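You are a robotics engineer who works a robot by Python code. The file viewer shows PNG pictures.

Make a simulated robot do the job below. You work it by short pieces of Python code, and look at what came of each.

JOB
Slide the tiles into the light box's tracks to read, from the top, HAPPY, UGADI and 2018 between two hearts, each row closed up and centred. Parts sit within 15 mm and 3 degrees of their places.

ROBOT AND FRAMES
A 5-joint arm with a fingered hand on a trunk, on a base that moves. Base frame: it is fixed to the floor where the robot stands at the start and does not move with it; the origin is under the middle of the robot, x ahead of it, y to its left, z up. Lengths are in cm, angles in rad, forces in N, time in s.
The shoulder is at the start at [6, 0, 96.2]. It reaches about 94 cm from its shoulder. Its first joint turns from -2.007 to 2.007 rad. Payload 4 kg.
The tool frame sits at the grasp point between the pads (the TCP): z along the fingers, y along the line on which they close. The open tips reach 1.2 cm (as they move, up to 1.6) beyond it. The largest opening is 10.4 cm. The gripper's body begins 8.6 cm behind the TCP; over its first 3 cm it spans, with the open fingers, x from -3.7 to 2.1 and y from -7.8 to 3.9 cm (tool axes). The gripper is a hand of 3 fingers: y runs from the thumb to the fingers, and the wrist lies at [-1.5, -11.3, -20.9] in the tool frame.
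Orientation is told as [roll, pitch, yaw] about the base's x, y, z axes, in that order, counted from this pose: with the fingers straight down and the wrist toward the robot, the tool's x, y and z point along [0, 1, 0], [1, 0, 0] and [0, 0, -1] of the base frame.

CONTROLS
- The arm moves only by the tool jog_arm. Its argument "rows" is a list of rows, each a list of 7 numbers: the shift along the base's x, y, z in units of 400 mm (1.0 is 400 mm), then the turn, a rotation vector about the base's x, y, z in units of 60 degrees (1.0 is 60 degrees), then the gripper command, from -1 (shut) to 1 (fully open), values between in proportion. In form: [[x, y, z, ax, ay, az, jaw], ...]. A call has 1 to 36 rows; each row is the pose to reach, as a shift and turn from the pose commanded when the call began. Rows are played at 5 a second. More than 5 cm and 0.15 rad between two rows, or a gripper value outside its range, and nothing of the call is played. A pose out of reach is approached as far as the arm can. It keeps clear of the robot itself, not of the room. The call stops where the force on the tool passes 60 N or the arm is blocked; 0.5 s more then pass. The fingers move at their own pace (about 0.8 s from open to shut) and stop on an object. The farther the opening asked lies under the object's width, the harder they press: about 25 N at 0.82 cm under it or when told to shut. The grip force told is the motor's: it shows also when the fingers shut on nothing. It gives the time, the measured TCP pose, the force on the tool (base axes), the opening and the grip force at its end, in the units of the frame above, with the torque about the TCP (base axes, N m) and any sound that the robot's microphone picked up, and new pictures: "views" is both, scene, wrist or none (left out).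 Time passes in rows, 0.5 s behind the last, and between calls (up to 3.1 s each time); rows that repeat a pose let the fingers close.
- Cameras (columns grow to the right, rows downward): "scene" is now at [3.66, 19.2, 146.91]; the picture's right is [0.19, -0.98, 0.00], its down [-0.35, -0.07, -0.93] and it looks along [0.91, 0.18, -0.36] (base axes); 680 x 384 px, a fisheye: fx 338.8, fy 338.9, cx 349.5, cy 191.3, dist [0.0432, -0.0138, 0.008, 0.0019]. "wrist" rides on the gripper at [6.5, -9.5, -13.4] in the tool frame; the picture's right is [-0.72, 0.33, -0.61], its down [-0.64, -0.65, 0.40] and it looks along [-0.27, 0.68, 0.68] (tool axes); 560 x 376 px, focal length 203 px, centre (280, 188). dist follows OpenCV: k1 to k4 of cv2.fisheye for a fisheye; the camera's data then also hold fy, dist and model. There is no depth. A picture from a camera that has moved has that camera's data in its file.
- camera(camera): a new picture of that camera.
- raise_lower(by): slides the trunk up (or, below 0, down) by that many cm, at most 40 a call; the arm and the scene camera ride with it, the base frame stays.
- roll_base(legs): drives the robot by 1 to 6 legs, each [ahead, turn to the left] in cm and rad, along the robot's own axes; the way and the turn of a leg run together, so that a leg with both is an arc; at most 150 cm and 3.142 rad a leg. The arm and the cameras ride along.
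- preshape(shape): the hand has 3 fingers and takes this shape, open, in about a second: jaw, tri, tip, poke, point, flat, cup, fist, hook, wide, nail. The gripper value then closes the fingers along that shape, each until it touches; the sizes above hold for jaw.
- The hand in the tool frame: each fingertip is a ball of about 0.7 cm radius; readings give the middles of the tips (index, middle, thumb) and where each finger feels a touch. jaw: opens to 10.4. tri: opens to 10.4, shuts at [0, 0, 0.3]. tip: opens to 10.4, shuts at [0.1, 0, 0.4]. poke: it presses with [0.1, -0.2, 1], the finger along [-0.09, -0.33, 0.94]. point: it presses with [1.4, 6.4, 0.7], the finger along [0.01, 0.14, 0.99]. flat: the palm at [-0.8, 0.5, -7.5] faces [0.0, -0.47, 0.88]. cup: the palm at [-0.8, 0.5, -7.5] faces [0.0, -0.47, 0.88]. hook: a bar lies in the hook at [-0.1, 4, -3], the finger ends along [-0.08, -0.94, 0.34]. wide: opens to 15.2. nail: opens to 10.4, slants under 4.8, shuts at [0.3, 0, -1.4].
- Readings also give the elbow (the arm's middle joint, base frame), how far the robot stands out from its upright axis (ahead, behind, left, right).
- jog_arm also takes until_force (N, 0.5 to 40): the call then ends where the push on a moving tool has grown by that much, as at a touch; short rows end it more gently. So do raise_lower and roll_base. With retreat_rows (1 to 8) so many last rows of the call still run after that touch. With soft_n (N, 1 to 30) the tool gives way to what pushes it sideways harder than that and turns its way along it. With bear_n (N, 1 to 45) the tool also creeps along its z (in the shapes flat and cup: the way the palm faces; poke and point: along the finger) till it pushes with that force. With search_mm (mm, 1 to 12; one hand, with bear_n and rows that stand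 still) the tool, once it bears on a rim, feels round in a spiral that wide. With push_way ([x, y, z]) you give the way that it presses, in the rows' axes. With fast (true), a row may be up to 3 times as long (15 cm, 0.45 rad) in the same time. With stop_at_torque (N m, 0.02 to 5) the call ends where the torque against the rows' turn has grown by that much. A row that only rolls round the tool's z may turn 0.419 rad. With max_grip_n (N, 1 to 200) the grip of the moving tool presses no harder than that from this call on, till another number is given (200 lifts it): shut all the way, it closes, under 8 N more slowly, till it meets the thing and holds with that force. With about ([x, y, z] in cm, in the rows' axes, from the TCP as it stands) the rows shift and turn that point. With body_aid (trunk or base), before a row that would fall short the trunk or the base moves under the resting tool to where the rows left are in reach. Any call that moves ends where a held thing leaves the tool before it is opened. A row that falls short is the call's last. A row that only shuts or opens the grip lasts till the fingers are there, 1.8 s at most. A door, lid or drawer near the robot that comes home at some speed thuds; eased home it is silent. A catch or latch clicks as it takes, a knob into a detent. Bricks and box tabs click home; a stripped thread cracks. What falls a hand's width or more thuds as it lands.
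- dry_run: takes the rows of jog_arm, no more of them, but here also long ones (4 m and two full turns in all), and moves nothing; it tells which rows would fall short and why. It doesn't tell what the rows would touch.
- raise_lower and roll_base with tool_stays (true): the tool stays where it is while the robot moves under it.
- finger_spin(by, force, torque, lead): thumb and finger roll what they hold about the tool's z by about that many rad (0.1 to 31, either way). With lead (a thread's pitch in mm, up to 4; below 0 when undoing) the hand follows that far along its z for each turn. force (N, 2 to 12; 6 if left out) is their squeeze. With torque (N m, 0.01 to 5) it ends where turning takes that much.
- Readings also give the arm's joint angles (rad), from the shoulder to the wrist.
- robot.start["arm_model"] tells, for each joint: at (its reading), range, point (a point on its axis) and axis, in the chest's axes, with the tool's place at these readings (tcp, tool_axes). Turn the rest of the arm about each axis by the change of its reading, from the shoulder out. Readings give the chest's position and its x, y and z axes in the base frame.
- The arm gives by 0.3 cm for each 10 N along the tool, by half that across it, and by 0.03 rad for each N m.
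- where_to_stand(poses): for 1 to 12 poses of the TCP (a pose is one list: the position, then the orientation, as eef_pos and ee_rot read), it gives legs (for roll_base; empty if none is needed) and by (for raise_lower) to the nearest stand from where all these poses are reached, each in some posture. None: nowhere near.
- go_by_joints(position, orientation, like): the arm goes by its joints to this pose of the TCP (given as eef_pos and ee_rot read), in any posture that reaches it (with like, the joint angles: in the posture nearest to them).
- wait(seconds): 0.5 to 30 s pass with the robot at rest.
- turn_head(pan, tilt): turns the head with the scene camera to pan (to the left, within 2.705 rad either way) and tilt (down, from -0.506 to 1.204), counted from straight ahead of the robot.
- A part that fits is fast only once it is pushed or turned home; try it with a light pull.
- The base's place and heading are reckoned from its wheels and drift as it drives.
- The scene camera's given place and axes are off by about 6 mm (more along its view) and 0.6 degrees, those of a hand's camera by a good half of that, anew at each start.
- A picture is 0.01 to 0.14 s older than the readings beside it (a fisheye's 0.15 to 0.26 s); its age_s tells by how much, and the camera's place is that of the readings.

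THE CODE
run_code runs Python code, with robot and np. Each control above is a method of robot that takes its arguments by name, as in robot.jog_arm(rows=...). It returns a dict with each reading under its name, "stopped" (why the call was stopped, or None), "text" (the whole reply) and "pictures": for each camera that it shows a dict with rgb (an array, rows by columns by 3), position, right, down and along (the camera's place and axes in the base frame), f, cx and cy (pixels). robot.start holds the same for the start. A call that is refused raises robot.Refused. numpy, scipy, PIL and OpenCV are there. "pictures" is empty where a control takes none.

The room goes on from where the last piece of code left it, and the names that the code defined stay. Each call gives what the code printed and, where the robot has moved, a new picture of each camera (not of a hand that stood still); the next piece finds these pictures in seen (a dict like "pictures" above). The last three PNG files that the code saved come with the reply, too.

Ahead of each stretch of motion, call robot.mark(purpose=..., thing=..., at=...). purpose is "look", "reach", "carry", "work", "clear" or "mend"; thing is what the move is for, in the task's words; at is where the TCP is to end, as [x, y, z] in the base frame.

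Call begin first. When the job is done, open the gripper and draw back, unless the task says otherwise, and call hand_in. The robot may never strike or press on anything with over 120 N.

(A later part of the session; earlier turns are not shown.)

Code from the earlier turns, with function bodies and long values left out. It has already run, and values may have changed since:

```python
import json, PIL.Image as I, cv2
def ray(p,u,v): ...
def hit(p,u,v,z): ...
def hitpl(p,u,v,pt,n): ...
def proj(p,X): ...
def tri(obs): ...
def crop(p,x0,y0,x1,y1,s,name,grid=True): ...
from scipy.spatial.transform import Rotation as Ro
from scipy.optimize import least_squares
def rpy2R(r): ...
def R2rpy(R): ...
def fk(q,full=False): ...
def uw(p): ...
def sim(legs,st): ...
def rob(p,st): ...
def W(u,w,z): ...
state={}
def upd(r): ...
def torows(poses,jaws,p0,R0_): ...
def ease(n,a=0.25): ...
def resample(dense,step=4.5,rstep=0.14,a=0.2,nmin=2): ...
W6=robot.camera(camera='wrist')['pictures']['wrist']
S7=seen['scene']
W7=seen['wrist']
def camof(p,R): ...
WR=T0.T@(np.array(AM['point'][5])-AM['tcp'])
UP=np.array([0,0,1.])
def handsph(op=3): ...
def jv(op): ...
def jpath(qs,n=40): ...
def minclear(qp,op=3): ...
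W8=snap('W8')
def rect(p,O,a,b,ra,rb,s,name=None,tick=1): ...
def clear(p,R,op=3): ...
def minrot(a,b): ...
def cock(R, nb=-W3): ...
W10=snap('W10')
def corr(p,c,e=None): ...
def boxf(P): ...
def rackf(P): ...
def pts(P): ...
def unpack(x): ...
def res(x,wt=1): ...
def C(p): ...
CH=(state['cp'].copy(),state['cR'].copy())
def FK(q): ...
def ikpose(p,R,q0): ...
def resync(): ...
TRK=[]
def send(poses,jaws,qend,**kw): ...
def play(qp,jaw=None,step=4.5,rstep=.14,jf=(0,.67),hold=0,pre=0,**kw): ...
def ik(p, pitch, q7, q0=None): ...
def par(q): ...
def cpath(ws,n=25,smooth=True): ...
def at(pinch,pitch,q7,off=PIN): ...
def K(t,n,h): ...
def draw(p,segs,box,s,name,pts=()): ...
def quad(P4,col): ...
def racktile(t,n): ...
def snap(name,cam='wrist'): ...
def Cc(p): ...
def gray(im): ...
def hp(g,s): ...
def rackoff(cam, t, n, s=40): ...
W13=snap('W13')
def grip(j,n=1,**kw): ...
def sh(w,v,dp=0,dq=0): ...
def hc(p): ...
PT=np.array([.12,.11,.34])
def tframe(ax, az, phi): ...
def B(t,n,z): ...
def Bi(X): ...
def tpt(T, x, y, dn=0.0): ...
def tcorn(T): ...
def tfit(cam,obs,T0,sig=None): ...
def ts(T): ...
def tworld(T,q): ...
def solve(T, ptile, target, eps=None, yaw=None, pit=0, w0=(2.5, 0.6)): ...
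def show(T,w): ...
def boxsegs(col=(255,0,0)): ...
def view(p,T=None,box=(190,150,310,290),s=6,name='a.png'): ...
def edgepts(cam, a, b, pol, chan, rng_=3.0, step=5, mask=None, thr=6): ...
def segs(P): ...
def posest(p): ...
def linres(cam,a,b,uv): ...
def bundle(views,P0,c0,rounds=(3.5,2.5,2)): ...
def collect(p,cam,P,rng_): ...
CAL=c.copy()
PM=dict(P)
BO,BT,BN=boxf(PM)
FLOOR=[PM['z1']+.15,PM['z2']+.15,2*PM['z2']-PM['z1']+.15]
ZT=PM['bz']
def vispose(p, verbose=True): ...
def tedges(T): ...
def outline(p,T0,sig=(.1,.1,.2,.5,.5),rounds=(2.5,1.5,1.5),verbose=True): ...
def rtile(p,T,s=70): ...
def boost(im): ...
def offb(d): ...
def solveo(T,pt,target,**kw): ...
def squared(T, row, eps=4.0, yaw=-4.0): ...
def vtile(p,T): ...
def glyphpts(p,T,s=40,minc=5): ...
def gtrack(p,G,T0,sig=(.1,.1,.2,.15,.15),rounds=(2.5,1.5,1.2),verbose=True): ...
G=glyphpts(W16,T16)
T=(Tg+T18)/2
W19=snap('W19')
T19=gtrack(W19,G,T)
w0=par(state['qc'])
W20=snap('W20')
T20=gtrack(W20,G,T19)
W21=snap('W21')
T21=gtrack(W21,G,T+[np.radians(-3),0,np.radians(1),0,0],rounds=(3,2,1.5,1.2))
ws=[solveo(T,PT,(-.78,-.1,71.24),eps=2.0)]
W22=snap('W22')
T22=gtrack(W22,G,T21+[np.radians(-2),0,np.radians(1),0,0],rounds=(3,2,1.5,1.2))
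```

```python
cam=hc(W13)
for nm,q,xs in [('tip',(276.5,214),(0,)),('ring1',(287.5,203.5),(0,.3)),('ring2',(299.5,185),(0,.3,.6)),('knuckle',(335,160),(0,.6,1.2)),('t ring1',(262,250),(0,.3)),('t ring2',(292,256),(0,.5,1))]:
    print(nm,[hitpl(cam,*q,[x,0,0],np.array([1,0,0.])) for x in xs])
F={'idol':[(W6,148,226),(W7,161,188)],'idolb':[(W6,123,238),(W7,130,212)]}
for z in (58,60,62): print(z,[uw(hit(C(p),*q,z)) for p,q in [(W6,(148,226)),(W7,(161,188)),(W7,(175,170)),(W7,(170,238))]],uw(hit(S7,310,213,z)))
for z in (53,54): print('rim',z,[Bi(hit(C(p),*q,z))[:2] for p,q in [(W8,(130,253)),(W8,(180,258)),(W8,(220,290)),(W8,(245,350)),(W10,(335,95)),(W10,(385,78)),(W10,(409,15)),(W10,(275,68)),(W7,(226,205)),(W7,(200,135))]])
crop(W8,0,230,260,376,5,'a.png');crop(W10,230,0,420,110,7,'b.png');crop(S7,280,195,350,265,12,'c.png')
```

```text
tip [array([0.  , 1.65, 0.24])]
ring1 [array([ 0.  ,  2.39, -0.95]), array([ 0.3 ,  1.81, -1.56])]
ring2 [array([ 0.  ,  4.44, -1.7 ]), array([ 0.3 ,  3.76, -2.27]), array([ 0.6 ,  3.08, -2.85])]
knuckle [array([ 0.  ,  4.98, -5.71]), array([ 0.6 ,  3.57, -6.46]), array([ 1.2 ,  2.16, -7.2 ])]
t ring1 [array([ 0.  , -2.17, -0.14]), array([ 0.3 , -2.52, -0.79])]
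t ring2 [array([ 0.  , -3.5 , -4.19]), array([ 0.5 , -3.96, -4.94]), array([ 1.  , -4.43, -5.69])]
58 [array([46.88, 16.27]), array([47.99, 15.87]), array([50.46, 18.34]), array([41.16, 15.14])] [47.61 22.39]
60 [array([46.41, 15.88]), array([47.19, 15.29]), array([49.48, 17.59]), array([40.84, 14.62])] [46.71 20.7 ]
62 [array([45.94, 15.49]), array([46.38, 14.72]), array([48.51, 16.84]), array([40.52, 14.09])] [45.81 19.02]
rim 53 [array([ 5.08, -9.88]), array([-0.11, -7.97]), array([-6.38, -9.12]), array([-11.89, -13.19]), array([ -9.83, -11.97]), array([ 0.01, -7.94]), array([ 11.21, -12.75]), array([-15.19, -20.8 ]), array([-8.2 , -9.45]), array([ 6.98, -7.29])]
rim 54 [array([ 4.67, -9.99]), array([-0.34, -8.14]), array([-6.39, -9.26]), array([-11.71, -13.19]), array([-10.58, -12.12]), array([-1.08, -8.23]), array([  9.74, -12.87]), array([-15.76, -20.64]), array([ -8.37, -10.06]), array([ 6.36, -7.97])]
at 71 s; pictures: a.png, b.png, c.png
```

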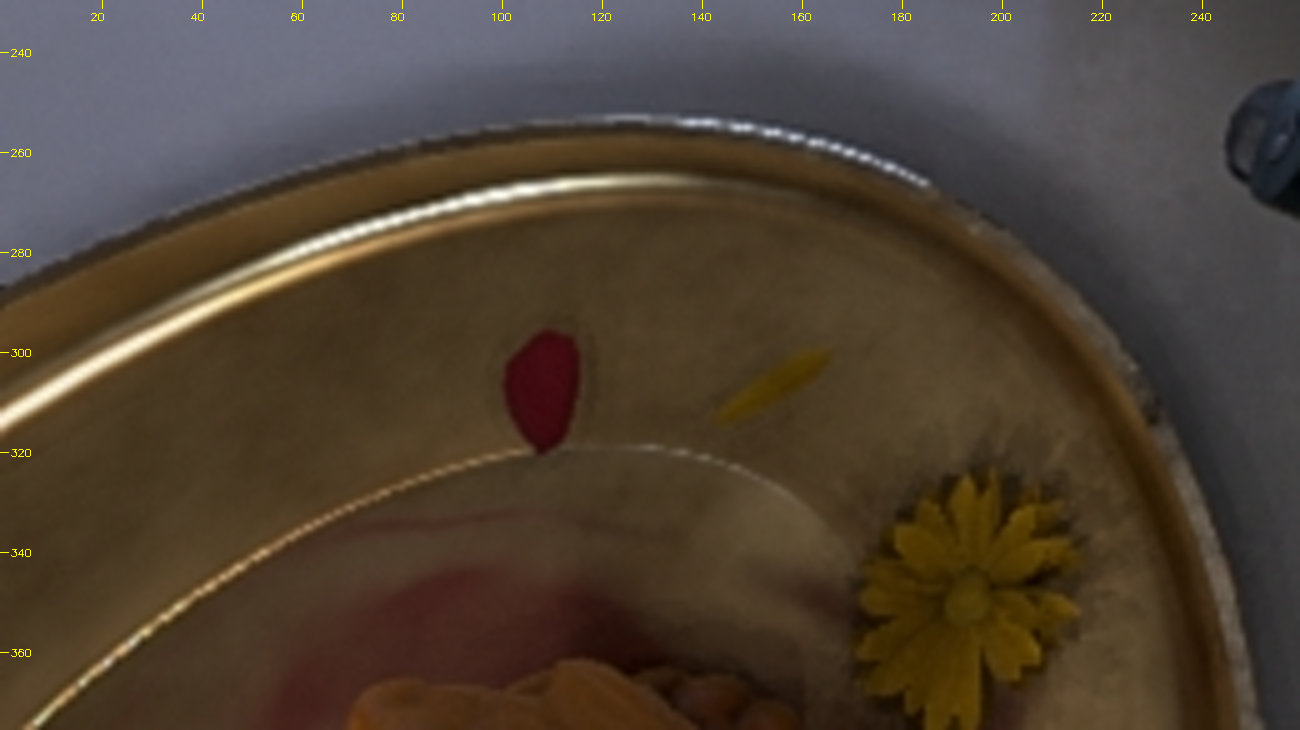

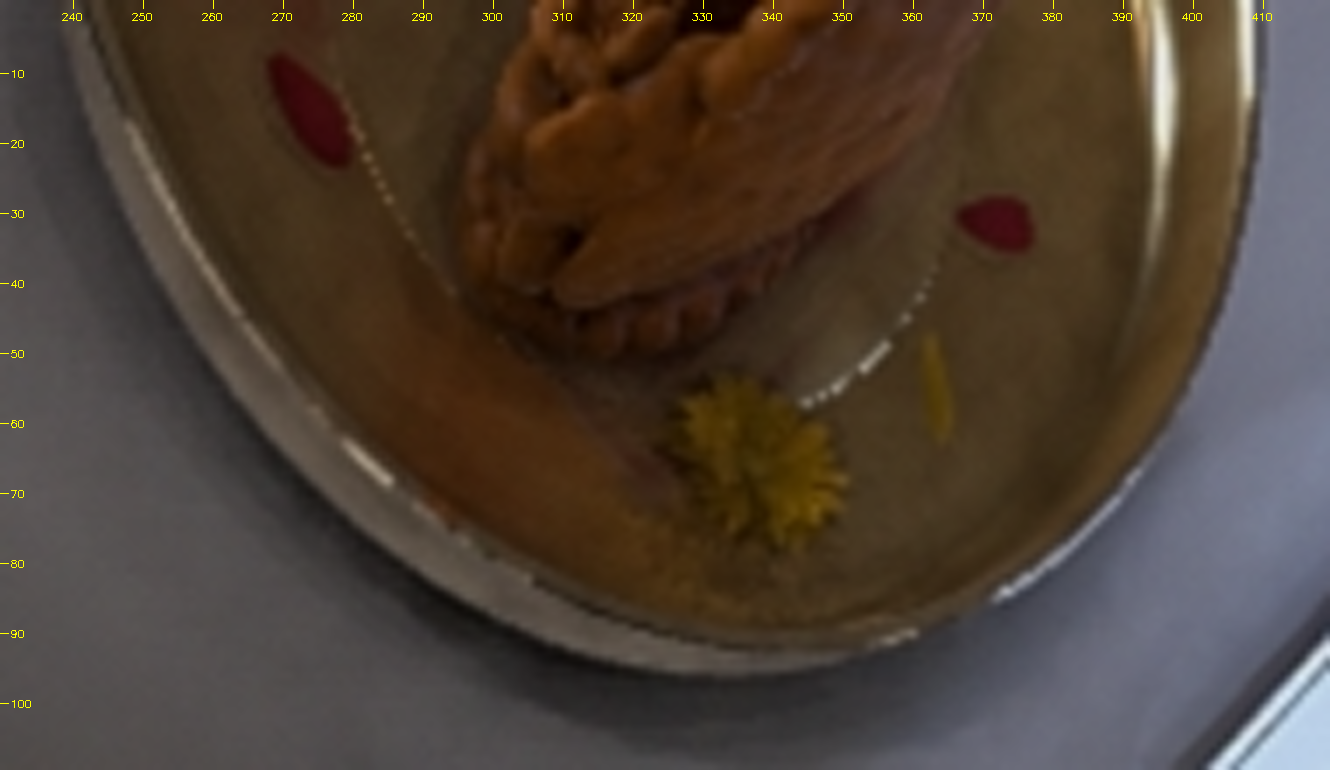

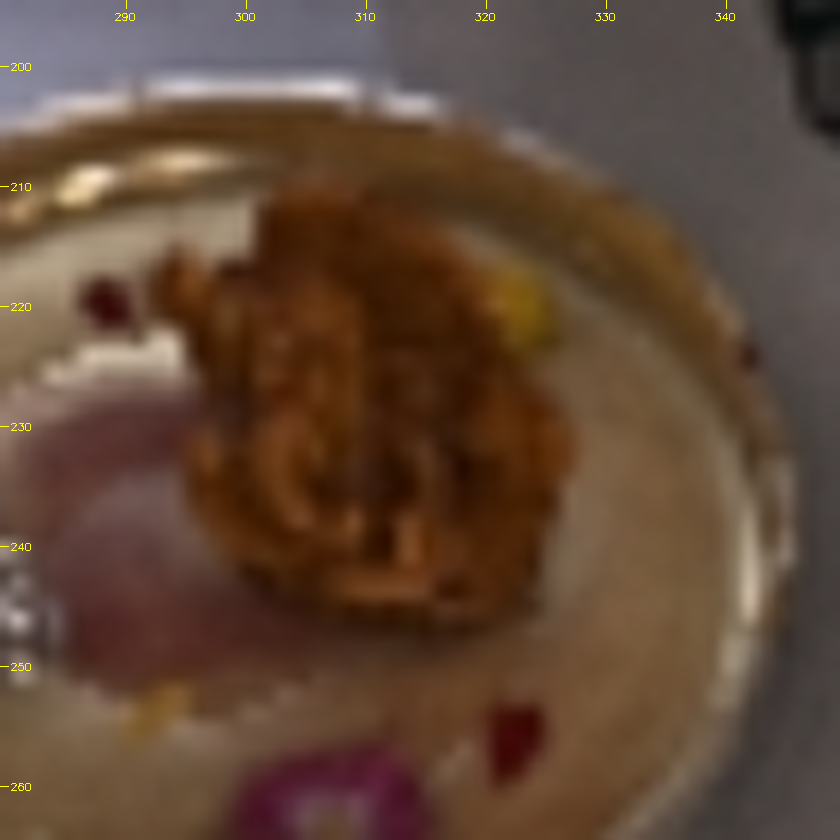

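```python
IT=np.array([0.02,1.9,.39])
def hs2(op=2.4):
    h=op/2+.7
    return dict(thumb=((0,-h,.35),.85),t1=((0,-h-.5,-.5),1.0),t2=((.3,-3.9,-4.5),1.6),t3=((0,-4.8,-8.5),2.7),i1=((.1,h+.4,-1.1),.75),i2=((.2,h+2.0,-2.3),.9),i3=((.6,3.5,-6.3),1.3),mid=((-1.1,2.5,-5),1.8),palm=((-.6,.5,-10),3.3),p2=((-1,-4,-12.5),3.8),p3=((-1.2,-7.5,-16),4.),wr=(tuple(WR),4.7),cam=((6.5,-9.5,-13.4),2.3))
def clr(q,op=2.4,skip=()):
    p,R=FK(q);out={}
    def put(k,v,nm):
        if k not in out or v<out[k][0]:out[k]=(round(float(v),1),nm)
    sp=[(nm,p+R@np.array(c_),r_) for nm,(c_,r_) in hs2(op).items()]
    el=CH[0]+CH[1]@fk(q,True)[2][2];wr=p+R@WR
    sp+=[('fore',wr+(el-wr)*f,4.5) for f in (.2,.4)]
    for nm,X,r_ in sp:
        t,n,z=Bi(X);u_,w_=uw(X)
        if nm not in skip:
            d=np.linalg.norm(np.maximum(np.abs([t-15,n-1.9,z-61.9])-[15,1.9,11.1],0))
            for f in FLOOR+[FLOOR[0]+7.135]: d=min(d,np.linalg.norm(np.maximum(np.abs([t-15,n+.17,z-f+.15])-[15,.17,.4],0)))
            put('box',d-r_,nm)
        wall=45.7+u_/40;put('wall',min(wall-w_,np.hypot(max(wall-(3.8 if 22<u_<52 else 2.5)-w_,0),max(66-z,0)))-r_,nm)
        put('idol',np.hypot(max(np.hypot(u_-45,w_-16)-5,0),max(z-65,0))-r_,nm)
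        put('plate',np.hypot(max(np.hypot(t+1,n+23.5)-15.7,0),max(z-54,0))-r_,nm)
        put('table',z-ZT-r_,nm)
        put('coco',np.hypot(max(min(np.hypot(u_-21,w_-7),np.hypot(u_-9,w_-13))-5.5,0),max(z-58,0))-r_,nm)
    return out
def mclr(qp,op=2.4,skip=()):
    cs=[clr(q,op,skip) for q in qp[::2]];return {k:min(c[k] for c in cs) for k in cs[0]}
for row in (0,1,2):
  for pitch,q7 in [(1.5,.5),(1.7,.5),(1.7,0),(1.9,0),(1.9,-.4),(2.1,-.4),(2.1,-.8),(2.3,-.8),(2.3,-1.2),(2.45,-1.2),(2.45,-1.5)]:
    cs=[]
    for tt in (1,7):
        w=at(B(tt,-.7,FLOOR[row]+3.6),pitch,q7,IT);q,e=ik(w[:3],*w[3:]);cs.append(clr(q))
    R=FK(q)[1];m={k:min(c[k] for c in cs) for k in ('box','idol','plate')}
    print(row,pitch,q7,'e%.1f'%e,'q4 %.2f'%q[2],'y.n %.2f z.n %.2f'%(R[:,1]@BN,R[:,2]@BN),m)
```

```text
0 1.5 0.5 e0.0 q4 1.24 y.n 0.67 z.n 0.52 {'box': (-0.4, 'i2'), 'idol': (-0.9, 'wr'), 'plate': (10.1, 'wr')}
0 1.7 0.5 e0.0 q4 1.26 y.n 0.78 z.n 0.43 {'box': (-0.9, 'i2'), 'idol': (4.1, 'wr'), 'plate': (12.6, 't1')}
0 1.7 0 e0.0 q4 1.26 y.n 0.57 z.n 0.58 {'box': (-0.0, 'i2'), 'idol': (3.5, 'cam'), 'plate': (12.5, 't1')}
0 1.9 0 e0.0 q4 1.19 y.n 0.68 z.n 0.46 {'box': (-0.6, 'i2'), 'idol': (7.0, 'cam'), 'plate': (13.1, 'thumb')}
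0 1.9 -0.4 e0.0 q4 1.18 y.n 0.47 z.n 0.60 {'box': (0.2, 'i2'), 'idol': (4.7, 'cam'), 'plate': (13.5, 'thumb')}
0 2.1 -0.4 e0.0 q4 1.00 y.n 0.54 z.n 0.47 {'box': (-0.3, 'i2'), 'idol': (8.2, 'cam'), 'plate': (14.1, 'thumb')}
0 2.1 -0.8 e0.0 q4 1.00 y.n 0.30 z.n 0.64 {'box': (0.7, 'i2'), 'idol': (6.5, 'cam'), 'plate': (14.9, 'thumb')}
0 2.3 -0.8 e0.0 q4 0.66 y.n 0.32 z.n 0.51 {'box': (0.4, 'i2'), 'idol': (10.0, 'cam'), 'plate': (15.5, 'thumb')}
0 2.3 -1.2 e0.0 q4 0.70 y.n 0.06 z.n 0.70 {'box': (0.1, 'thumb'), 'idol': (9.2, 'cam'), 'plate': (16.6, 'thumb')}
0 2.45 -1.2 e1.1 q4 0.21 y.n 0.03 z.n 0.61 {'box': (0.9, 'i1'), 'idol': (11.7, 'cam'), 'plate': (16.6, 'thumb')}
0 2.45 -1.5 e0.6 q4 0.21 y.n -0.15 z.n 0.74 {'box': (-0.2, 'thumb'), 'idol': (11.7, 'cam'), 'plate': (16.0, 'i2')}
1 1.5 0.5 e0.0 q4 1.13 y.n 0.67 z.n 0.52 {'box': (-0.4, 'i2'), 'idol': (-4.7, 'wr'), 'plate': (3.0, 'wr')}
1 1.7 0.5 e0.0 q4 1.19 y.n 0.78 z.n 0.43 {'box': (-0.9, 'i2'), 'idol': (-3.1, 'wr'), 'plate': (5.9, 't1')}
1 1.7 0 e0.0 q4 1.19 y.n 0.57 z.n 0.58 {'box': (-0.0, 'i2'), 'idol': (-2.3, 'cam'), 'plate': (5.9, 't2')}
1 1.9 0 e0.0 q4 1.15 y.n 0.68 z.n 0.46 {'box': (-0.6, 'i2'), 'idol': (-0.1, 'cam'), 'plate': (6.5, 't1')}
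1 1.9 -0.4 e0.0 q4 1.14 y.n 0.47 z.n 0.60 {'box': (0.2, 'i2'), 'idol': (-2.3, 'cam'), 'plate': (7.0, 't1')}
1 2.1 -0.4 e0.0 q4 1.00 y.n 0.54 z.n 0.47 {'box': (-0.3, 'i2'), 'idol': (1.1, 'cam'), 'plate': (7.6, 't1')}
1 2.1 -0.8 e0.0 q4 1.00 y.n 0.30 z.n 0.64 {'box': (0.7, 'i2'), 'idol': (-0.6, 'cam'), 'plate': (8.6, 't1')}
1 2.3 -0.8 e0.0 q4 0.70 y.n 0.32 z.n 0.51 {'box': (0.4, 'i2'), 'idol': (2.9, 'cam'), 'plate': (9.1, 'thumb')}
1 2.3 -1.2 e0.0 q4 0.74 y.n 0.06 z.n 0.70 {'box': (0.1, 'thumb'), 'idol': (2.1, 'cam'), 'plate': (10.3, 'i1')}
1 2.45 -1.2 e0.6 q4 0.21 y.n 0.03 z.n 0.61 {'box': (0.4, 'thumb'), 'idol': (4.6, 'cam'), 'plate': (10.4, 'i2')}
1 2.45 -1.5 e0.1 q4 0.21 y.n -0.15 z.n 0.74 {'box': (-0.6, 'thumb'), 'idol': (4.7, 'cam'), 'plate': (9.5, 'i2')}
2 1.5 0.5 e0.0 q4 0.94 y.n 0.67 z.n 0.52 {'box': (-0.4, 'i2'), 'idol': (-4.7, 'wr'), 'plate': (-4.2, 'wr')}
2 1.7 0.5 e0.0 q4 1.05 y.n 0.78 z.n 0.43 {'box': (-0.9, 'i2'), 'idol': (-4.7, 'wr'), 'plate': (-0.9, 't2')}
2 1.7 0 e0.0 q4 1.07 y.n 0.57 z.n 0.58 {'box': (-0.0, 'i2'), 'idol': (-4.7, 'wr'), 'plate': (-0.9, 't2')}
2 1.9 0 e0.0 q4 1.06 y.n 0.68 z.n 0.46 {'box': (-0.6, 'i2'), 'idol': (-4.4, 'wr'), 'plate': (0.3, 't2')}
2 1.9 -0.4 e0.0 q4 1.05 y.n 0.47 z.n 0.60 {'box': (0.2, 'i2'), 'idol': (-4.0, 'wr'), 'plate': (0.6, 't2')}
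2 2.1 -0.4 e0.0 q4 0.93 y.n 0.54 z.n 0.47 {'box': (-0.3, 'i2'), 'idol': (-2.3, 'cam'), 'plate': (2.0, 't2')}
2 2.1 -0.8 e0.0 q4 0.93 y.n 0.30 z.n 0.64 {'box': (0.7, 'i2'), 'idol': (-2.3, 'cam'), 'plate': (2.5, 't2')}
2 2.3 -0.8 e0.0 q4 0.65 y.n 0.32 z.n 0.51 {'box': (0.4, 'i2'), 'idol': (-2.3, 'cam'), 'plate': (3.9, 't2')}
2 2.3 -1.2 e0.0 q4 0.68 y.n 0.06 z.n 0.70 {'box': (0.1, 'thumb'), 'idol': (-2.3, 'cam'), 'plate': (4.5, 't2')}
2 2.45 -1.2 e0.8 q4 0.21 y.n 0.03 z.n 0.61 {'box': (0.6, 'thumb'), 'idol': (-2.1, 'cam'), 'plate': (5.1, 'i3')}
2 2.45 -1.5 e0.4 q4 0.21 y.n -0.15 z.n 0.74 {'box': (-0.4, 'thumb'), 'idol': (-0.8, 'cam'), 'plate': (3.6, 'i3')}
at 71 s; pictures: none, as the robot has not moved
```

```python
def hs2(op=2.4):
    h=op/2+.7;f=np.clip((op-2.4)/7.8,-.3,1)
    return dict(thumb=((0,-h,.35),.85),t1=((0,-h-.5*(1-f),-.6),1.0),t2=((.3,-3.9-1.5*f,-4.5),1.6),t3=((0,-4.8,-8.5),2.7),i1=((.1,h+.4-.5*f,-1.1),.75),i2=((.2,3.9+1.5*f,-2.3-.7*f),.9),i3=((.6,3.5,-6.3),1.3),mid=((-1.1,2.5,-5),1.8),palm=((-.6,.5,-10),3.3),p2=((-1,-4,-12.5),3.8),p3=((-1.2,-7.5,-16),4.),wr=(tuple(WR),4.7),cam=((6.5,-9.5,-13.4),2.3))
for row in (0,1,2):
 for op in (2.4,5,7.5,10):
  good=[]
  for pitch in np.arange(1.7,2.7,.1):
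   for q7 in np.arange(-2.6,2.9,.2):
    cs=[];ee=0
    for tt in (1,7):
        w=at(B(tt,-.7,FLOOR[row]+3.6),pitch,q7,np.array([0,op/2+.7,.35]));q,e=ik(w[:3],*w[3:]);cs.append(clr(q,op));ee=max(ee,e)
    m={k:min(c[k] for c in cs) for k in cs[0]}
    if ee<.05 and m['box'][0]>=.3 and min(m[k][0] for k in m if k!='box')>=1.5: good.append((round(max(abs(pitch-2.4),abs(q7-.66)),1),round(pitch,1),round(q7,1),m['box'],m['idol'][0],m['plate'][0]))
  good.sort();print(row,op,len(good),[tuple(float(x) if not isinstance(x,tuple) else x for x in g) for g in good[:4]])
```

```text
0 2.4 23 [(0.9, 1.7, -0.2, (0.3, 'i2'), 2.2, 12.7), (1.1, 1.8, -0.4, (0.4, 'i2'), 2.9, 13.2), (1.3, 1.8, -0.6, (0.8, 'i2'), 1.8, 12.8), (1.3, 1.9, -0.6, (0.6, 'i2'), 3.7, 13.9)]
0 5 68 [(0.7, 1.7, 0.0, (0.6, 'i2'), 2.6, 10.4), (0.7, 1.7, 0.2, (0.3, 'i2'), 3.8, 10.3), (0.7, 1.8, 0.0, (0.3, 'i2'), 4.4, 10.7), (0.9, 1.8, -0.2, (0.6, 'i2'), 3.2, 11.0)]
0 7.5 138 [(0.5, 1.9, 0.2, (0.5, 'i1'), 4.8, 9.6), (0.5, 1.9, 0.4, (0.3, 'i2'), 4.8, 10.0), (0.6, 1.8, 0.2, (0.6, 'i1'), 3.6, 8.9), (0.6, 1.8, 0.4, (0.5, 'i1'), 3.7, 9.3)]
0 10 179 [(0.3, 2.1, 0.4, (0.3, 'i1'), 4.3, 10.7), (0.3, 2.1, 0.6, (0.3, 'i1'), 4.9, 11.4), (0.4, 2.0, 0.4, (0.4, 'i1'), 3.9, 9.7), (0.4, 2.0, 0.6, (0.4, 'i1'), 4.4, 10.5)]
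1 2.4 5 [(1.5, 2.3, -0.8, (0.5, 'mid'), 2.9, 9.1), (1.7, 2.3, -1.0, (0.5, 'thumb'), 2.4, 9.7), (1.7, 2.4, -1.0, (0.5, 'thumb'), 4.0, 9.9), (1.7, 2.4, 2.4, (0.3, 'i2'), 4.0, 7.7)]
1 5 17 [(1.3, 2.2, -0.6, (0.4, 'i2'), 1.6, 7.4), (1.5, 2.3, -0.8, (0.7, 'i1'), 2.8, 8.7), (1.5, 2.4, -0.8, (0.5, 'i2'), 4.6, 9.1), (1.7, 2.2, 2.4, (0.5, 'i1'), 1.9, 7.5)]
1 7.5 29 [(0.9, 2.2, -0.2, (0.3, 'i2'), 3.0, 5.0), (1.1, 2.2, -0.4, (0.5, 'i1'), 2.1, 5.5), (1.1, 2.3, -0.4, (0.3, 'i2'), 3.9, 6.3), (1.3, 2.2, 2.0, (0.3, 'i1'), 2.6, 8.7)]
1 10 56 [(0.5, 2.2, 0.2, (0.3, 'i1'), 1.8, 4.2), (0.7, 2.2, 0.0, (0.4, 'i1'), 2.0, 4.0), (0.7, 2.3, 0.0, (0.3, 'i1'), 2.9, 5.1), (0.9, 2.2, -0.2, (0.5, 'i1'), 2.3, 4.2)]
2 2.4 0 []
2 5 2 [(1.7, 2.5, 2.4, (0.4, 'i1'), 1.9, 3.0), (1.9, 2.5, 2.6, (0.3, 'thumb'), 1.8, 2.6)]
2 7.5 3 [(1.5, 2.5, 2.2, (0.3, 'i1'), 2.6, 3.8), (1.7, 2.5, 2.4, (0.5, 'i1'), 2.5, 3.5), (1.9, 2.5, 2.6, (0.5, 'thumb'), 2.4, 3.4)]
2 10 5 [(1.5, 2.5, 2.2, (0.3, 'i1'), 2.7, 4.3), (1.7, 2.5, 2.4, (0.5, 'i1'), 2.7, 4.3), (1.9, 2.5, 2.6, (0.3, 'thumb'), 2.8, 4.3), (2.3, 2.5, -1.6, (1.1, 'i1'), 1.5, 4.8)]
at 71 s; pictures: none, as the robot has not moved
```

```python
OFF=W22['off']
w0=par(state['qc'])
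OPP=8.5;ITP=np.array([0,OPP/2+.7,.3])
def pushw(t,n,z,pp=(1.95,.45),tip=None): return at(B(t,n,z)-OFF,*pp,ITP if tip is None else tip)
zp=FLOOR[0]+3.1
wS=pushw(-2.9,-.55,zp)
robot.mark(purpose='clear',thing='tile H',at=[float(x) for x in wS[:3]])
qp1=cpath([sh(w0,-.12*BT)],4)
r=play(qp1,jv(2.6),jf=(0,.01),hold=1)
print(r['fingertips'])
w1=par(state['qc'])
wm=sh(w1,-2.0*BT-.2*BN)
qp=cpath([wm,np.r_[(wm[:3]+wS[:3])/2-1.0*BT,(wm[3:]+wS[3:])/2],wS]);print(mclr(qp,OPP))
for q in qp[::8]:print(Bi(FK(q)[0]),end=' ')
W23=snap('W23');view(W23,None,box=(205,180,305,280),s=7)
```

```text
3 rows t 72.7 | err [0.03 0.   0.01] [ 4.  1. -3.] F [-0.5, 0.7, 0.2] T [0.02, -0.02, -0.02] op 2.66 grip 0.1 chest 81.25 []
[[0.09, 1.99, 0.39], [-0.9, -0.34, -4.64], [0.01, -2.02, 0.31]]
{'box': (1.0, 'i1'), 'wall': (1.9, 'i2'), 'idol': (3.6, 't2'), 'plate': (9.5, 'thumb'), 'table': (12.7, 'thumb'), 'coco': (18.2, 'wr')}
[-1.07 -0.29 71.38] [-1.86 -0.3  71.38] [-2.59 -0.32 71.38] [-3.05 -0.46 71.38] [-3.6  -1.27 71.07] [-4.01 -2.03 70.2 ] [-4.27 -2.68 69.24] [-4.37 -3.33 68.47] [-4.19 -4.09 67.72] [-3.77 -4.89 66.97]
at 73 s; pictures: scene, wrist, a.png
```

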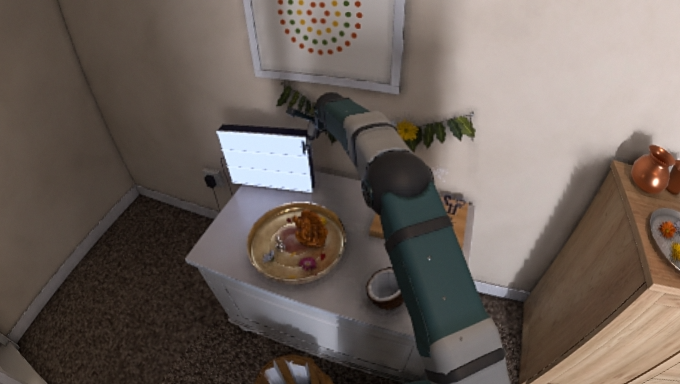

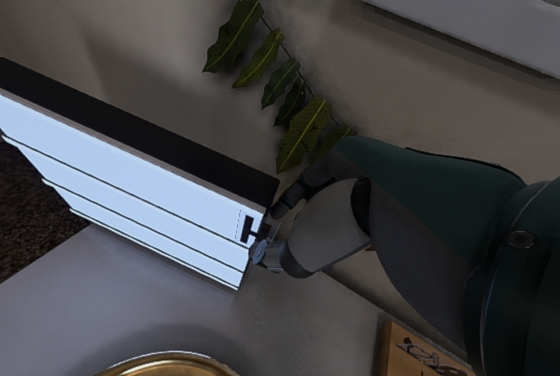

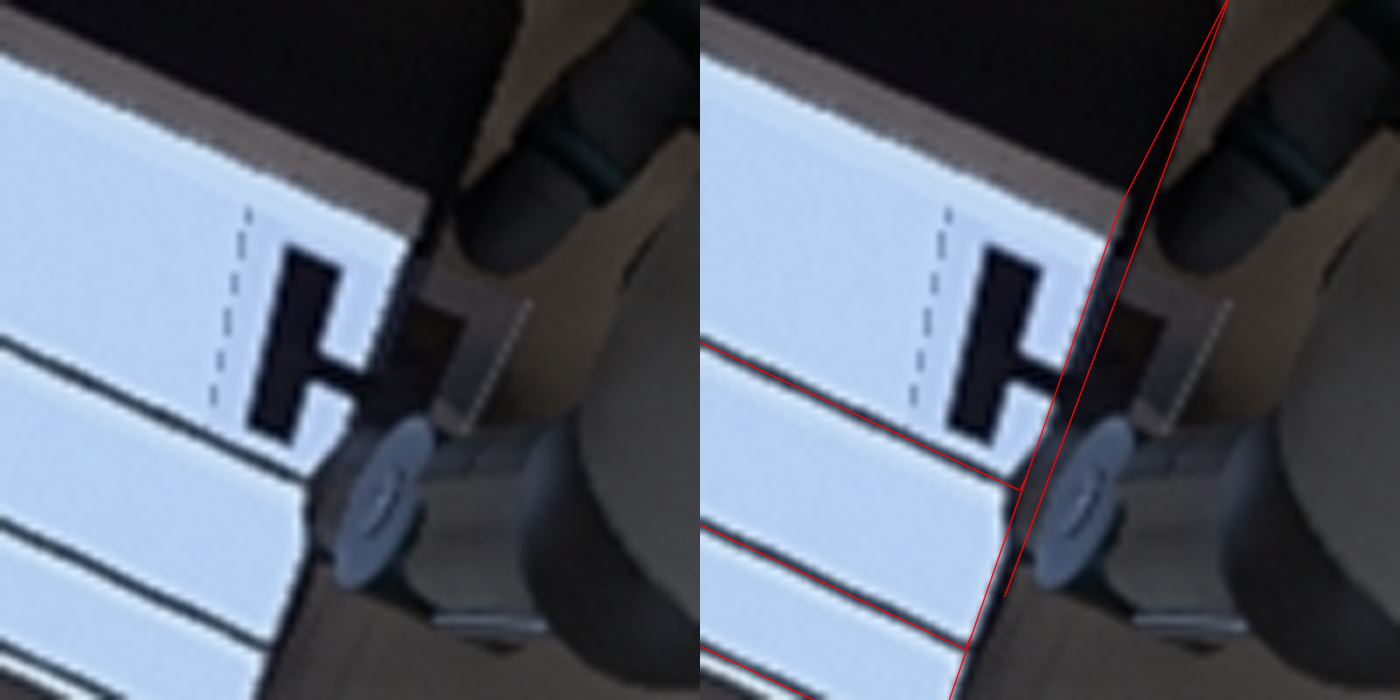

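```python
robot.mark(purpose='work',thing='push tile H along the top track',at=[float(x) for x in pushw(1.7,-.55,zp)[:3]])
r=play(qp,jv(OPP),step=2.2,jf=(.1,.7))
W24=snap('W24');W24['tile']=True;vispose(W24);print(r['fingertips'])
tip=np.array(r['fingertips'][0]);print('index tip',Bi(W24['vp']+W24['vR']@tip))
a=draw(W24['cam'],[],(215,130,335,250),6,None);b=draw(W24['cam'],boxsegs(),(215,130,335,250),6,None,[(W24['vp']+W24['vR']@tip,(0,255,255))]);I.fromarray(np.hstack([a,b])).save('a.png')
```

```text
6 rows t 74.3 | err [-0.17 -0.11 -0.25] [ 2.  4. -1.] F [-0.3, -0.3, 0.4] T [0.02, -0.04, 0.0] op 8.67 grip 0.0 chest 81.25 []
vision-cmd (t,n,z) [-0.17 -0.09 -0.16] rot [ 2.  2. -1.] edges 9 cost 11.0
[[0.01, 4.89, 0.35], [-0.94, -0.23, -4.72], [-0.01, -5.03, 0.28]]
index tip [-3.06 -0.79 68.42]
at 74 s; pictures: scene, wrist, a.png
```

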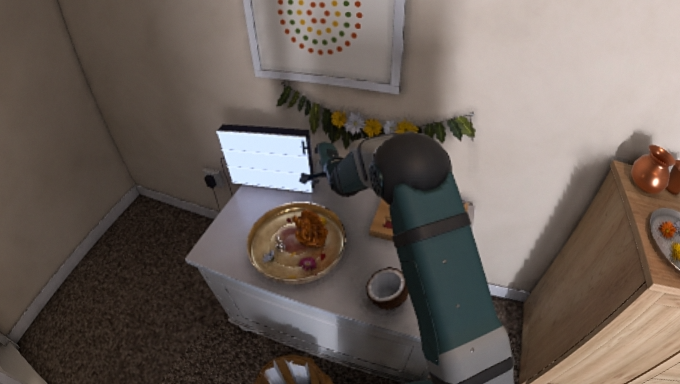

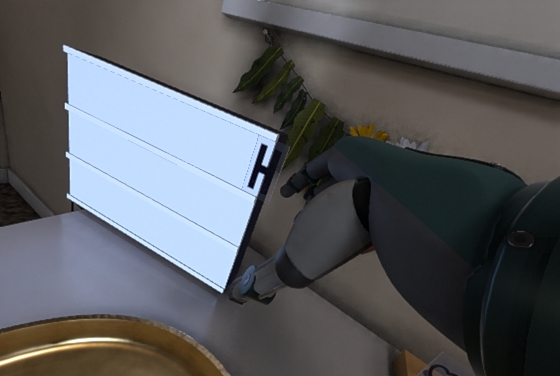

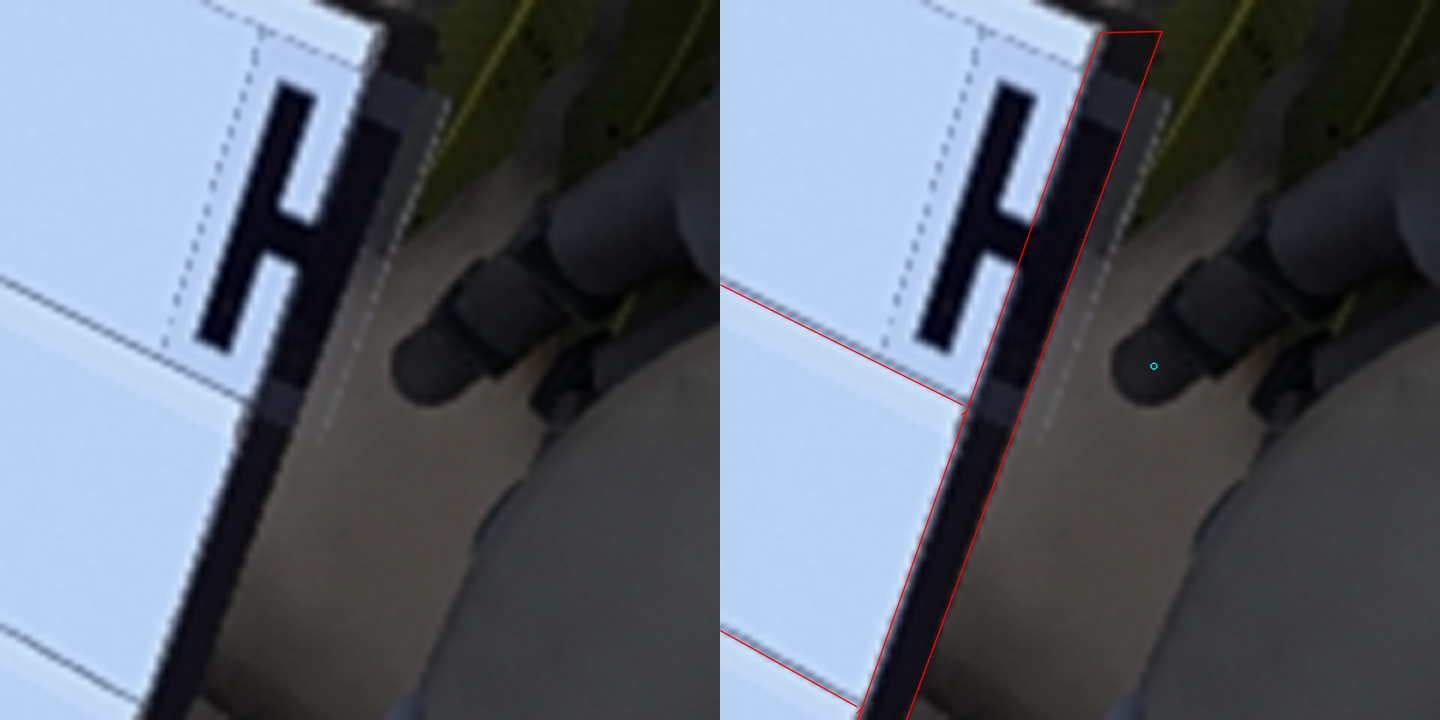

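```python
OFF=W24['off'];ITP=tip;zp=FLOOR[0]+3.0
ws=[pushw(-2.1,-.45,zp),pushw(-.7,-.45,zp),pushw(-.1,-.55,zp),pushw(2.0,-.55,zp)]
r=play(cpath(ws),step=.7,until_force=5,hold=2)
W25=snap('W25');W25['tile']=True;vispose(W25);print(r['fingertips'])
tip=np.array(r['fingertips'][0]);print('index tip',Bi(W25['vp']+W25['vR']@tip))
a=draw(W25['cam'],[],(215,130,335,250),6,None);b=draw(W25['cam'],boxsegs(),(215,130,335,250),6,None,[(W25['vp']+W25['vR']@tip,(0,255,255))]);I.fromarray(np.hstack([a,b])).save('a.png')
```

```text
11 rows t 77.2 | err [ 0.05 -0.15 -0.12] [ 4. -4. -3.] F [-1.1, -1.9, 0.1] T [0.0, -0.08, -0.05] op 8.61 grip 0.1 chest 81.25 ['mean force: [-0.59, -1.5, 0.56]', 'touch: [[0.34, 5.5, 1.02], -, -]']
vision-cmd (t,n,z) [-0.07  0.1   0.04] rot [ 3. -1.  4.] edges 4 cost 16.5
[[0.04, 4.99, 0.44], [-0.94, -0.23, -4.72], [-0.01, -5.03, 0.28]]
index tip [ 2.21 -0.25 68.9 ]
at 77 s; pictures: scene, wrist, a.png
```

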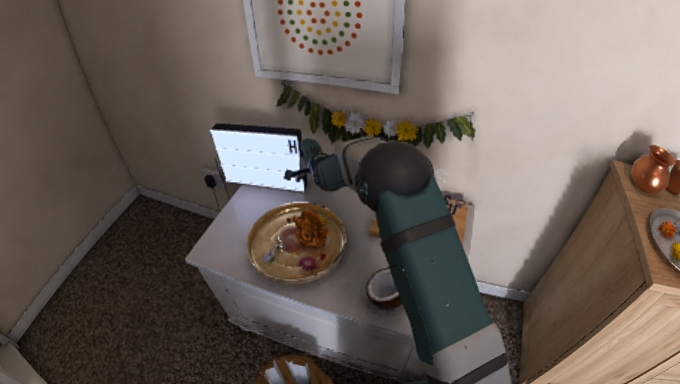

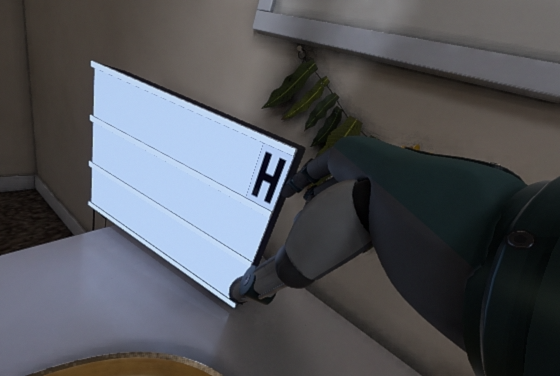

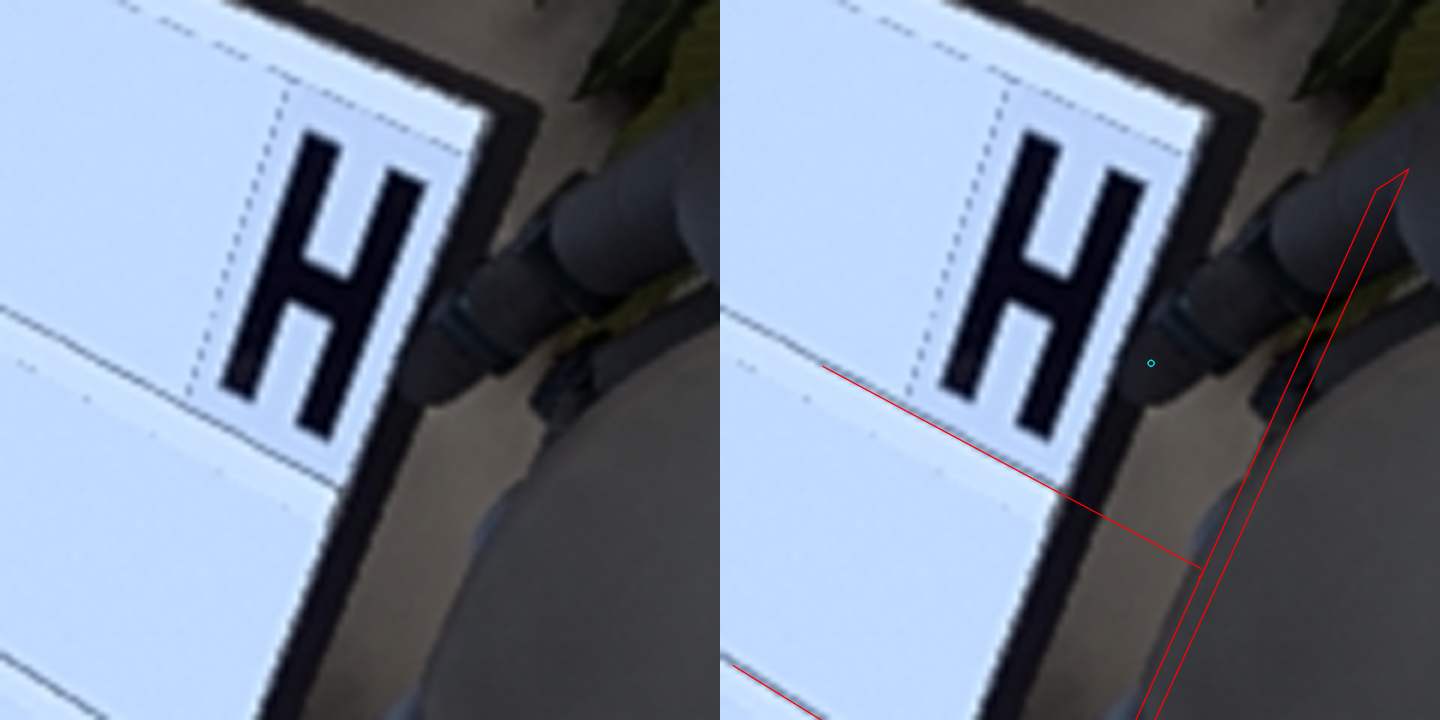

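```python
w0=par(state['qc'])
robot.mark(purpose='mend',thing='take the finger off the light box',at=[float(x) for x in w0[:3]-.5*BT-.8*BN])
r=play(cpath([sh(w0,-.4*BT-.3*BN),sh(w0,-.4*BT-.8*BN)]),step=.5)
W26=snap('W26');W26['tile']=True
def refit(p,d0=(0,0,0),rounds=(3,2,2),verbose=True,commit=True):
    # the box's place (t,n,turn) from this picture, with the hand's pose as read
    global BO,BT,BN
    base=corr(posest(p),CAL);P0=dict(PM)
    def mk(d):
        P=dict(P0);O=BO+d[0]*BT+d[1]*BN;P['bx'],P['by']=O[:2];P['ba']=P0['ba']+d[2];return P
    x=np.r_[d0,np.zeros(6)]
    for rg in rounds:
        D=[(k,v) for k,v in collect(p,corr(base,x[3:]),mk(x),rg) if k[:2] not in('r0','r1','r2','r3')]
        def f(x):
            cam=corr(base,x[3:]);S=segs(mk(x));return np.concatenate([linres(cam,S[k][0],S[k][1],uv)/(.25*np.sqrt(len(uv)/2)) for k,uv in D]+[x[3:]/np.r_[[.06]*3,[.0015]*3],(x[:3]-d0)/[2,2,.2]])
        o=least_squares(f,x,loss='soft_l1');x=o.x
    if verbose:print('box moved t %.2f n %.2f turn %.2f deg'%(x[0],x[1],np.degrees(x[2])),[k for k,v in D],'cost %.1f'%o.cost)
    if commit: PM.update(mk(x));BO,BT,BN=boxf(PM)
    return x[:3],o.cost
PM0=dict(PM)
refit(W26,(2.6,0,0),rounds=(7,5,3,2,2));vispose(W26)
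def boxsegs(col=(255,0,0)):
    o=[];top=PM['bz']+PM['bh']
    o+=[(B(0,0,PM['bz']),B(0,0,top),col),(B(0,PM['bd'],PM['bz']),B(0,PM['bd'],top),col),(B(0,0,top),B(0,PM['bd'],top),col),(B(PM['bw'],0,PM['bz']),B(PM['bw'],0,top),col)]
    for f in FLOOR: o+=[(B(0,-.34,f+.25),B(PM['bw'],-.34,f+.25),col),(B(0,0,f),B(0,-.22,f),col)]
    return o
draw(W26['cam'],boxsegs(),(70,40,350,330),4,'a.png')
prev=None
for (qe,ep,er) in TRK:
    pe,Re=FK(qe);qm=ikpose(pe+ep,Ro.from_rotvec(er).as_matrix()@Re,qe)
    if prev is not None:print(((qe-prev)*1000).round(0),'->',((qm-qe)*1000).round(1))
    prev=qe
```

```text
3 rows t 78.0 | err [-0.   -0.03 -0.01] [ 1. -2. -3.] F [0.0, -0.7, 0.0] T [0.03, 0.0, -0.02] op 8.65 grip 0.0 chest 81.25 []
box moved t 2.69 n -0.03 turn -0.92 deg ['rail0', 'rail1', 'rail2', 'left0', 'left1', 'left2', 'bot'] cost 8.8
vision-cmd (t,n,z) [0.03 0.08 0.03] rot [ 4. -3. -3.] edges 7 cost 8.7
[  0.  42.  -3. -39.   0.] -> [ 0.5 -1.5  1.8  2.9  2.9]
[0. 0. 0. 0. 0.] -> [ 0.9 -2.4  2.7  3.   2.5]
[  -8. -146.  175.  -29.    0.] -> [ 0.1  1.7 -6.3  5.7  1.7]
[-404.   -6. -101. -966. 3727.] -> [ 0.4  2.6 -4.7  2.   0.2]
[ -29.   50. -137.   88.    0.] -> [ 0.1 -0.8  2.8 -2.3  0.9]
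[  -3. -113.  246. -180.   51.] -> [ 0.6  1.1 -1.   1.8 -1.1]
[  -8.   69. -152.  117. -121.] -> [ 1.5 -5.1  8.9 -4.2  2.1]
[ -0.   6.   4. -10.   0.] -> [ 0.9  0.1  0.8 -1.4  2.5]
[-15.  39. -96.  81. -81.] -> [-0.4 -1.9  2.8 -2.9  4.1]
[-11.  25. -51.  30. -12.] -> [  0.6   5.8 -14.    9.8   4.8]
[ 1. -3.  5. -2.  0.] -> [-0.   2.  -4.6  4.1  4.3]
[  -9. -178.  726. -989. -214.] -> [ 1.5  0.8  4.6 -1.1  1.2]
[ -52.   62. -136.   74.    0.] -> [ 2.   4.  -1.  -6.3  4.5]
[ -1. -21.  43. -22.   0.] -> [ 0.8  0.4  1.  -3.3  1.9]
at 78 s; pictures: scene, wrist, a.png
```

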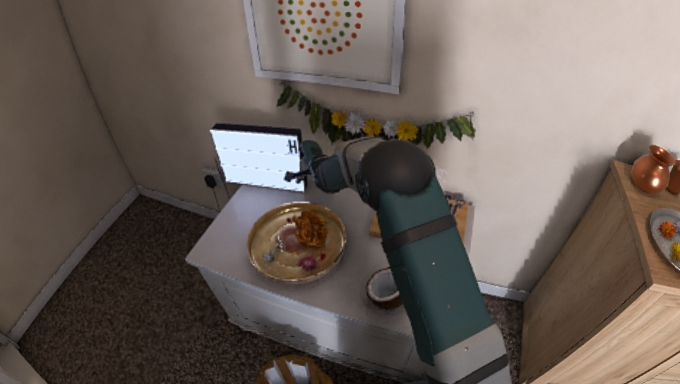

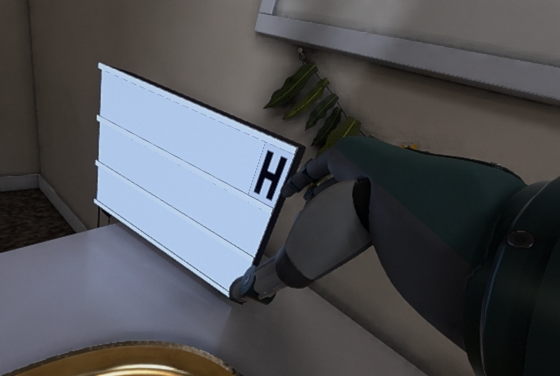

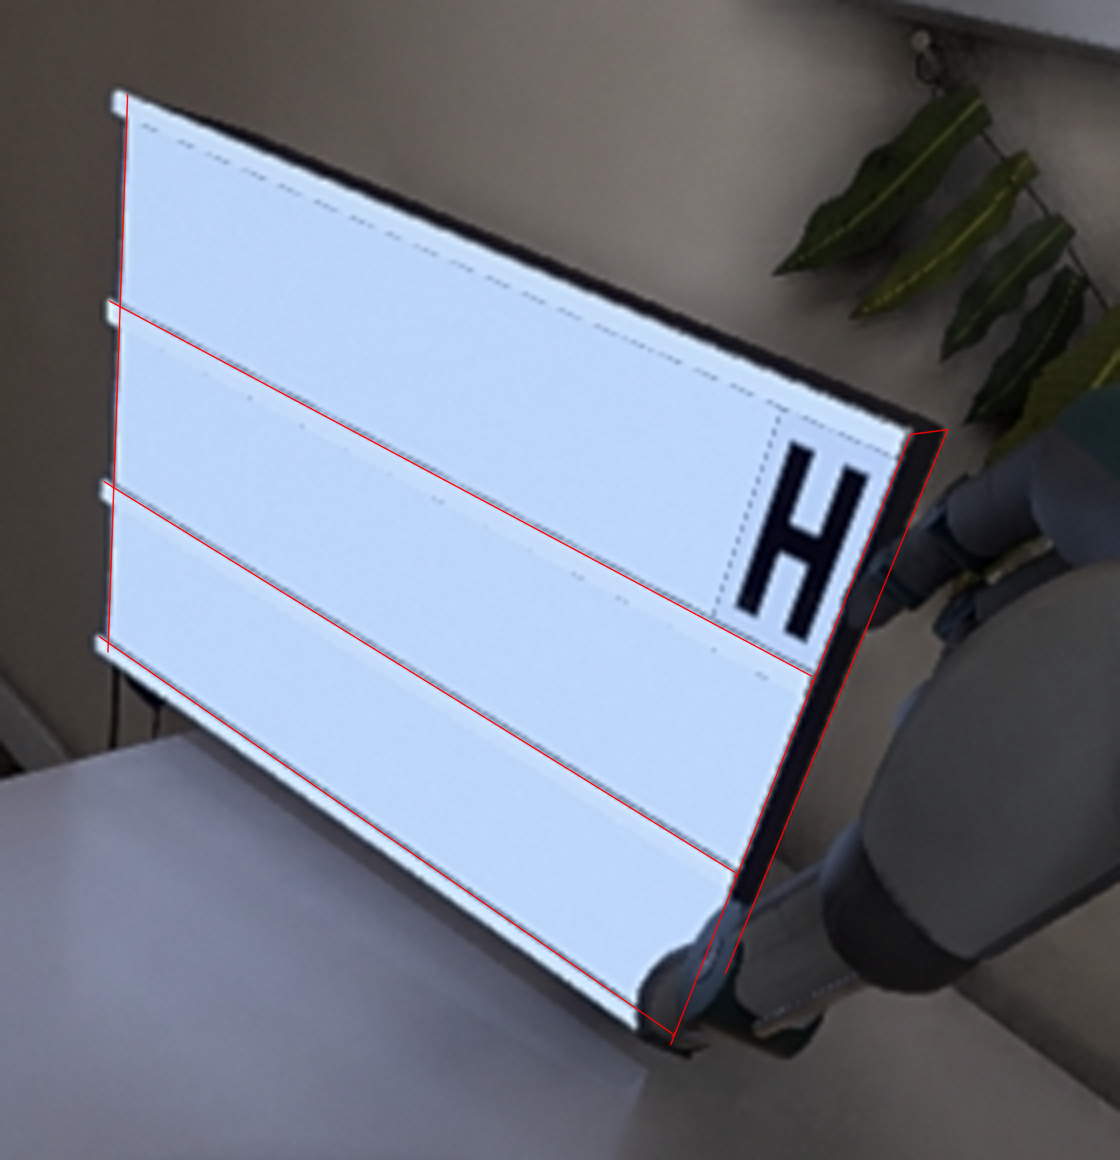

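```python
OFF=W26['off'];ITP=np.array([.02,4.92,.38])
ws=[pushw(.3,-1.05,zp),pushw(1.2,-.9,zp),pushw(1.6,-.66,zp)]
robot.mark(purpose='work',thing='stroke tile H along the top track',at=[float(x) for x in pushw(3.9,-.66,zp)[:3]])
r=play(cpath(ws),step=.7,hold=3)
W27=snap('W27');W27['tile']=True;vispose(W27);print(r['fingertips'])
tip=np.array(r['fingertips'][0]);print('index tip',Bi(W27['vp']+W27['vR']@tip));refit(W27,commit=False)
def pv(p,name='a.png',box=(190,130,330,250),s=5):
    a=draw(p['cam'],[],box,s,None);b=draw(p['cam'],boxsegs(),box,s,None,[(p['vp']+p['vR']@p['tips'][0],(0,255,255))]);I.fromarray(np.hstack([a,b])).save(name)
pv(W27)
```

```text
8 rows t 79.7 | err [ 0.04 -0.06 -0.04] [ 4. -0. -3.] F [-0.5, -0.9, -0.1] T [0.0, 0.0, 0.0] op 8.65 grip 0.0 chest 81.25 ['mean force: [-0.32, 0.41, 0.12]', 'touch: [[-0.54, 5.39, 0.98], -, -]']
vision-cmd (t,n,z) [-0.08 -0.03 -0.15] rot [ 8. -1. -6.] edges 7 cost 15.4
[[0.04, 4.88, 0.35], [-0.94, -0.23, -4.72], [-0.01, -5.03, 0.28]]
index tip [ 1.45 -0.81 68.54]
box moved t 0.01 n 0.28 turn 0.72 deg ['rail0', 'rail1', 'rail2', 'left0', 'left1', 'left2', 'bot'] cost 8.3
at 80 s; pictures: scene, wrist, a.png
```

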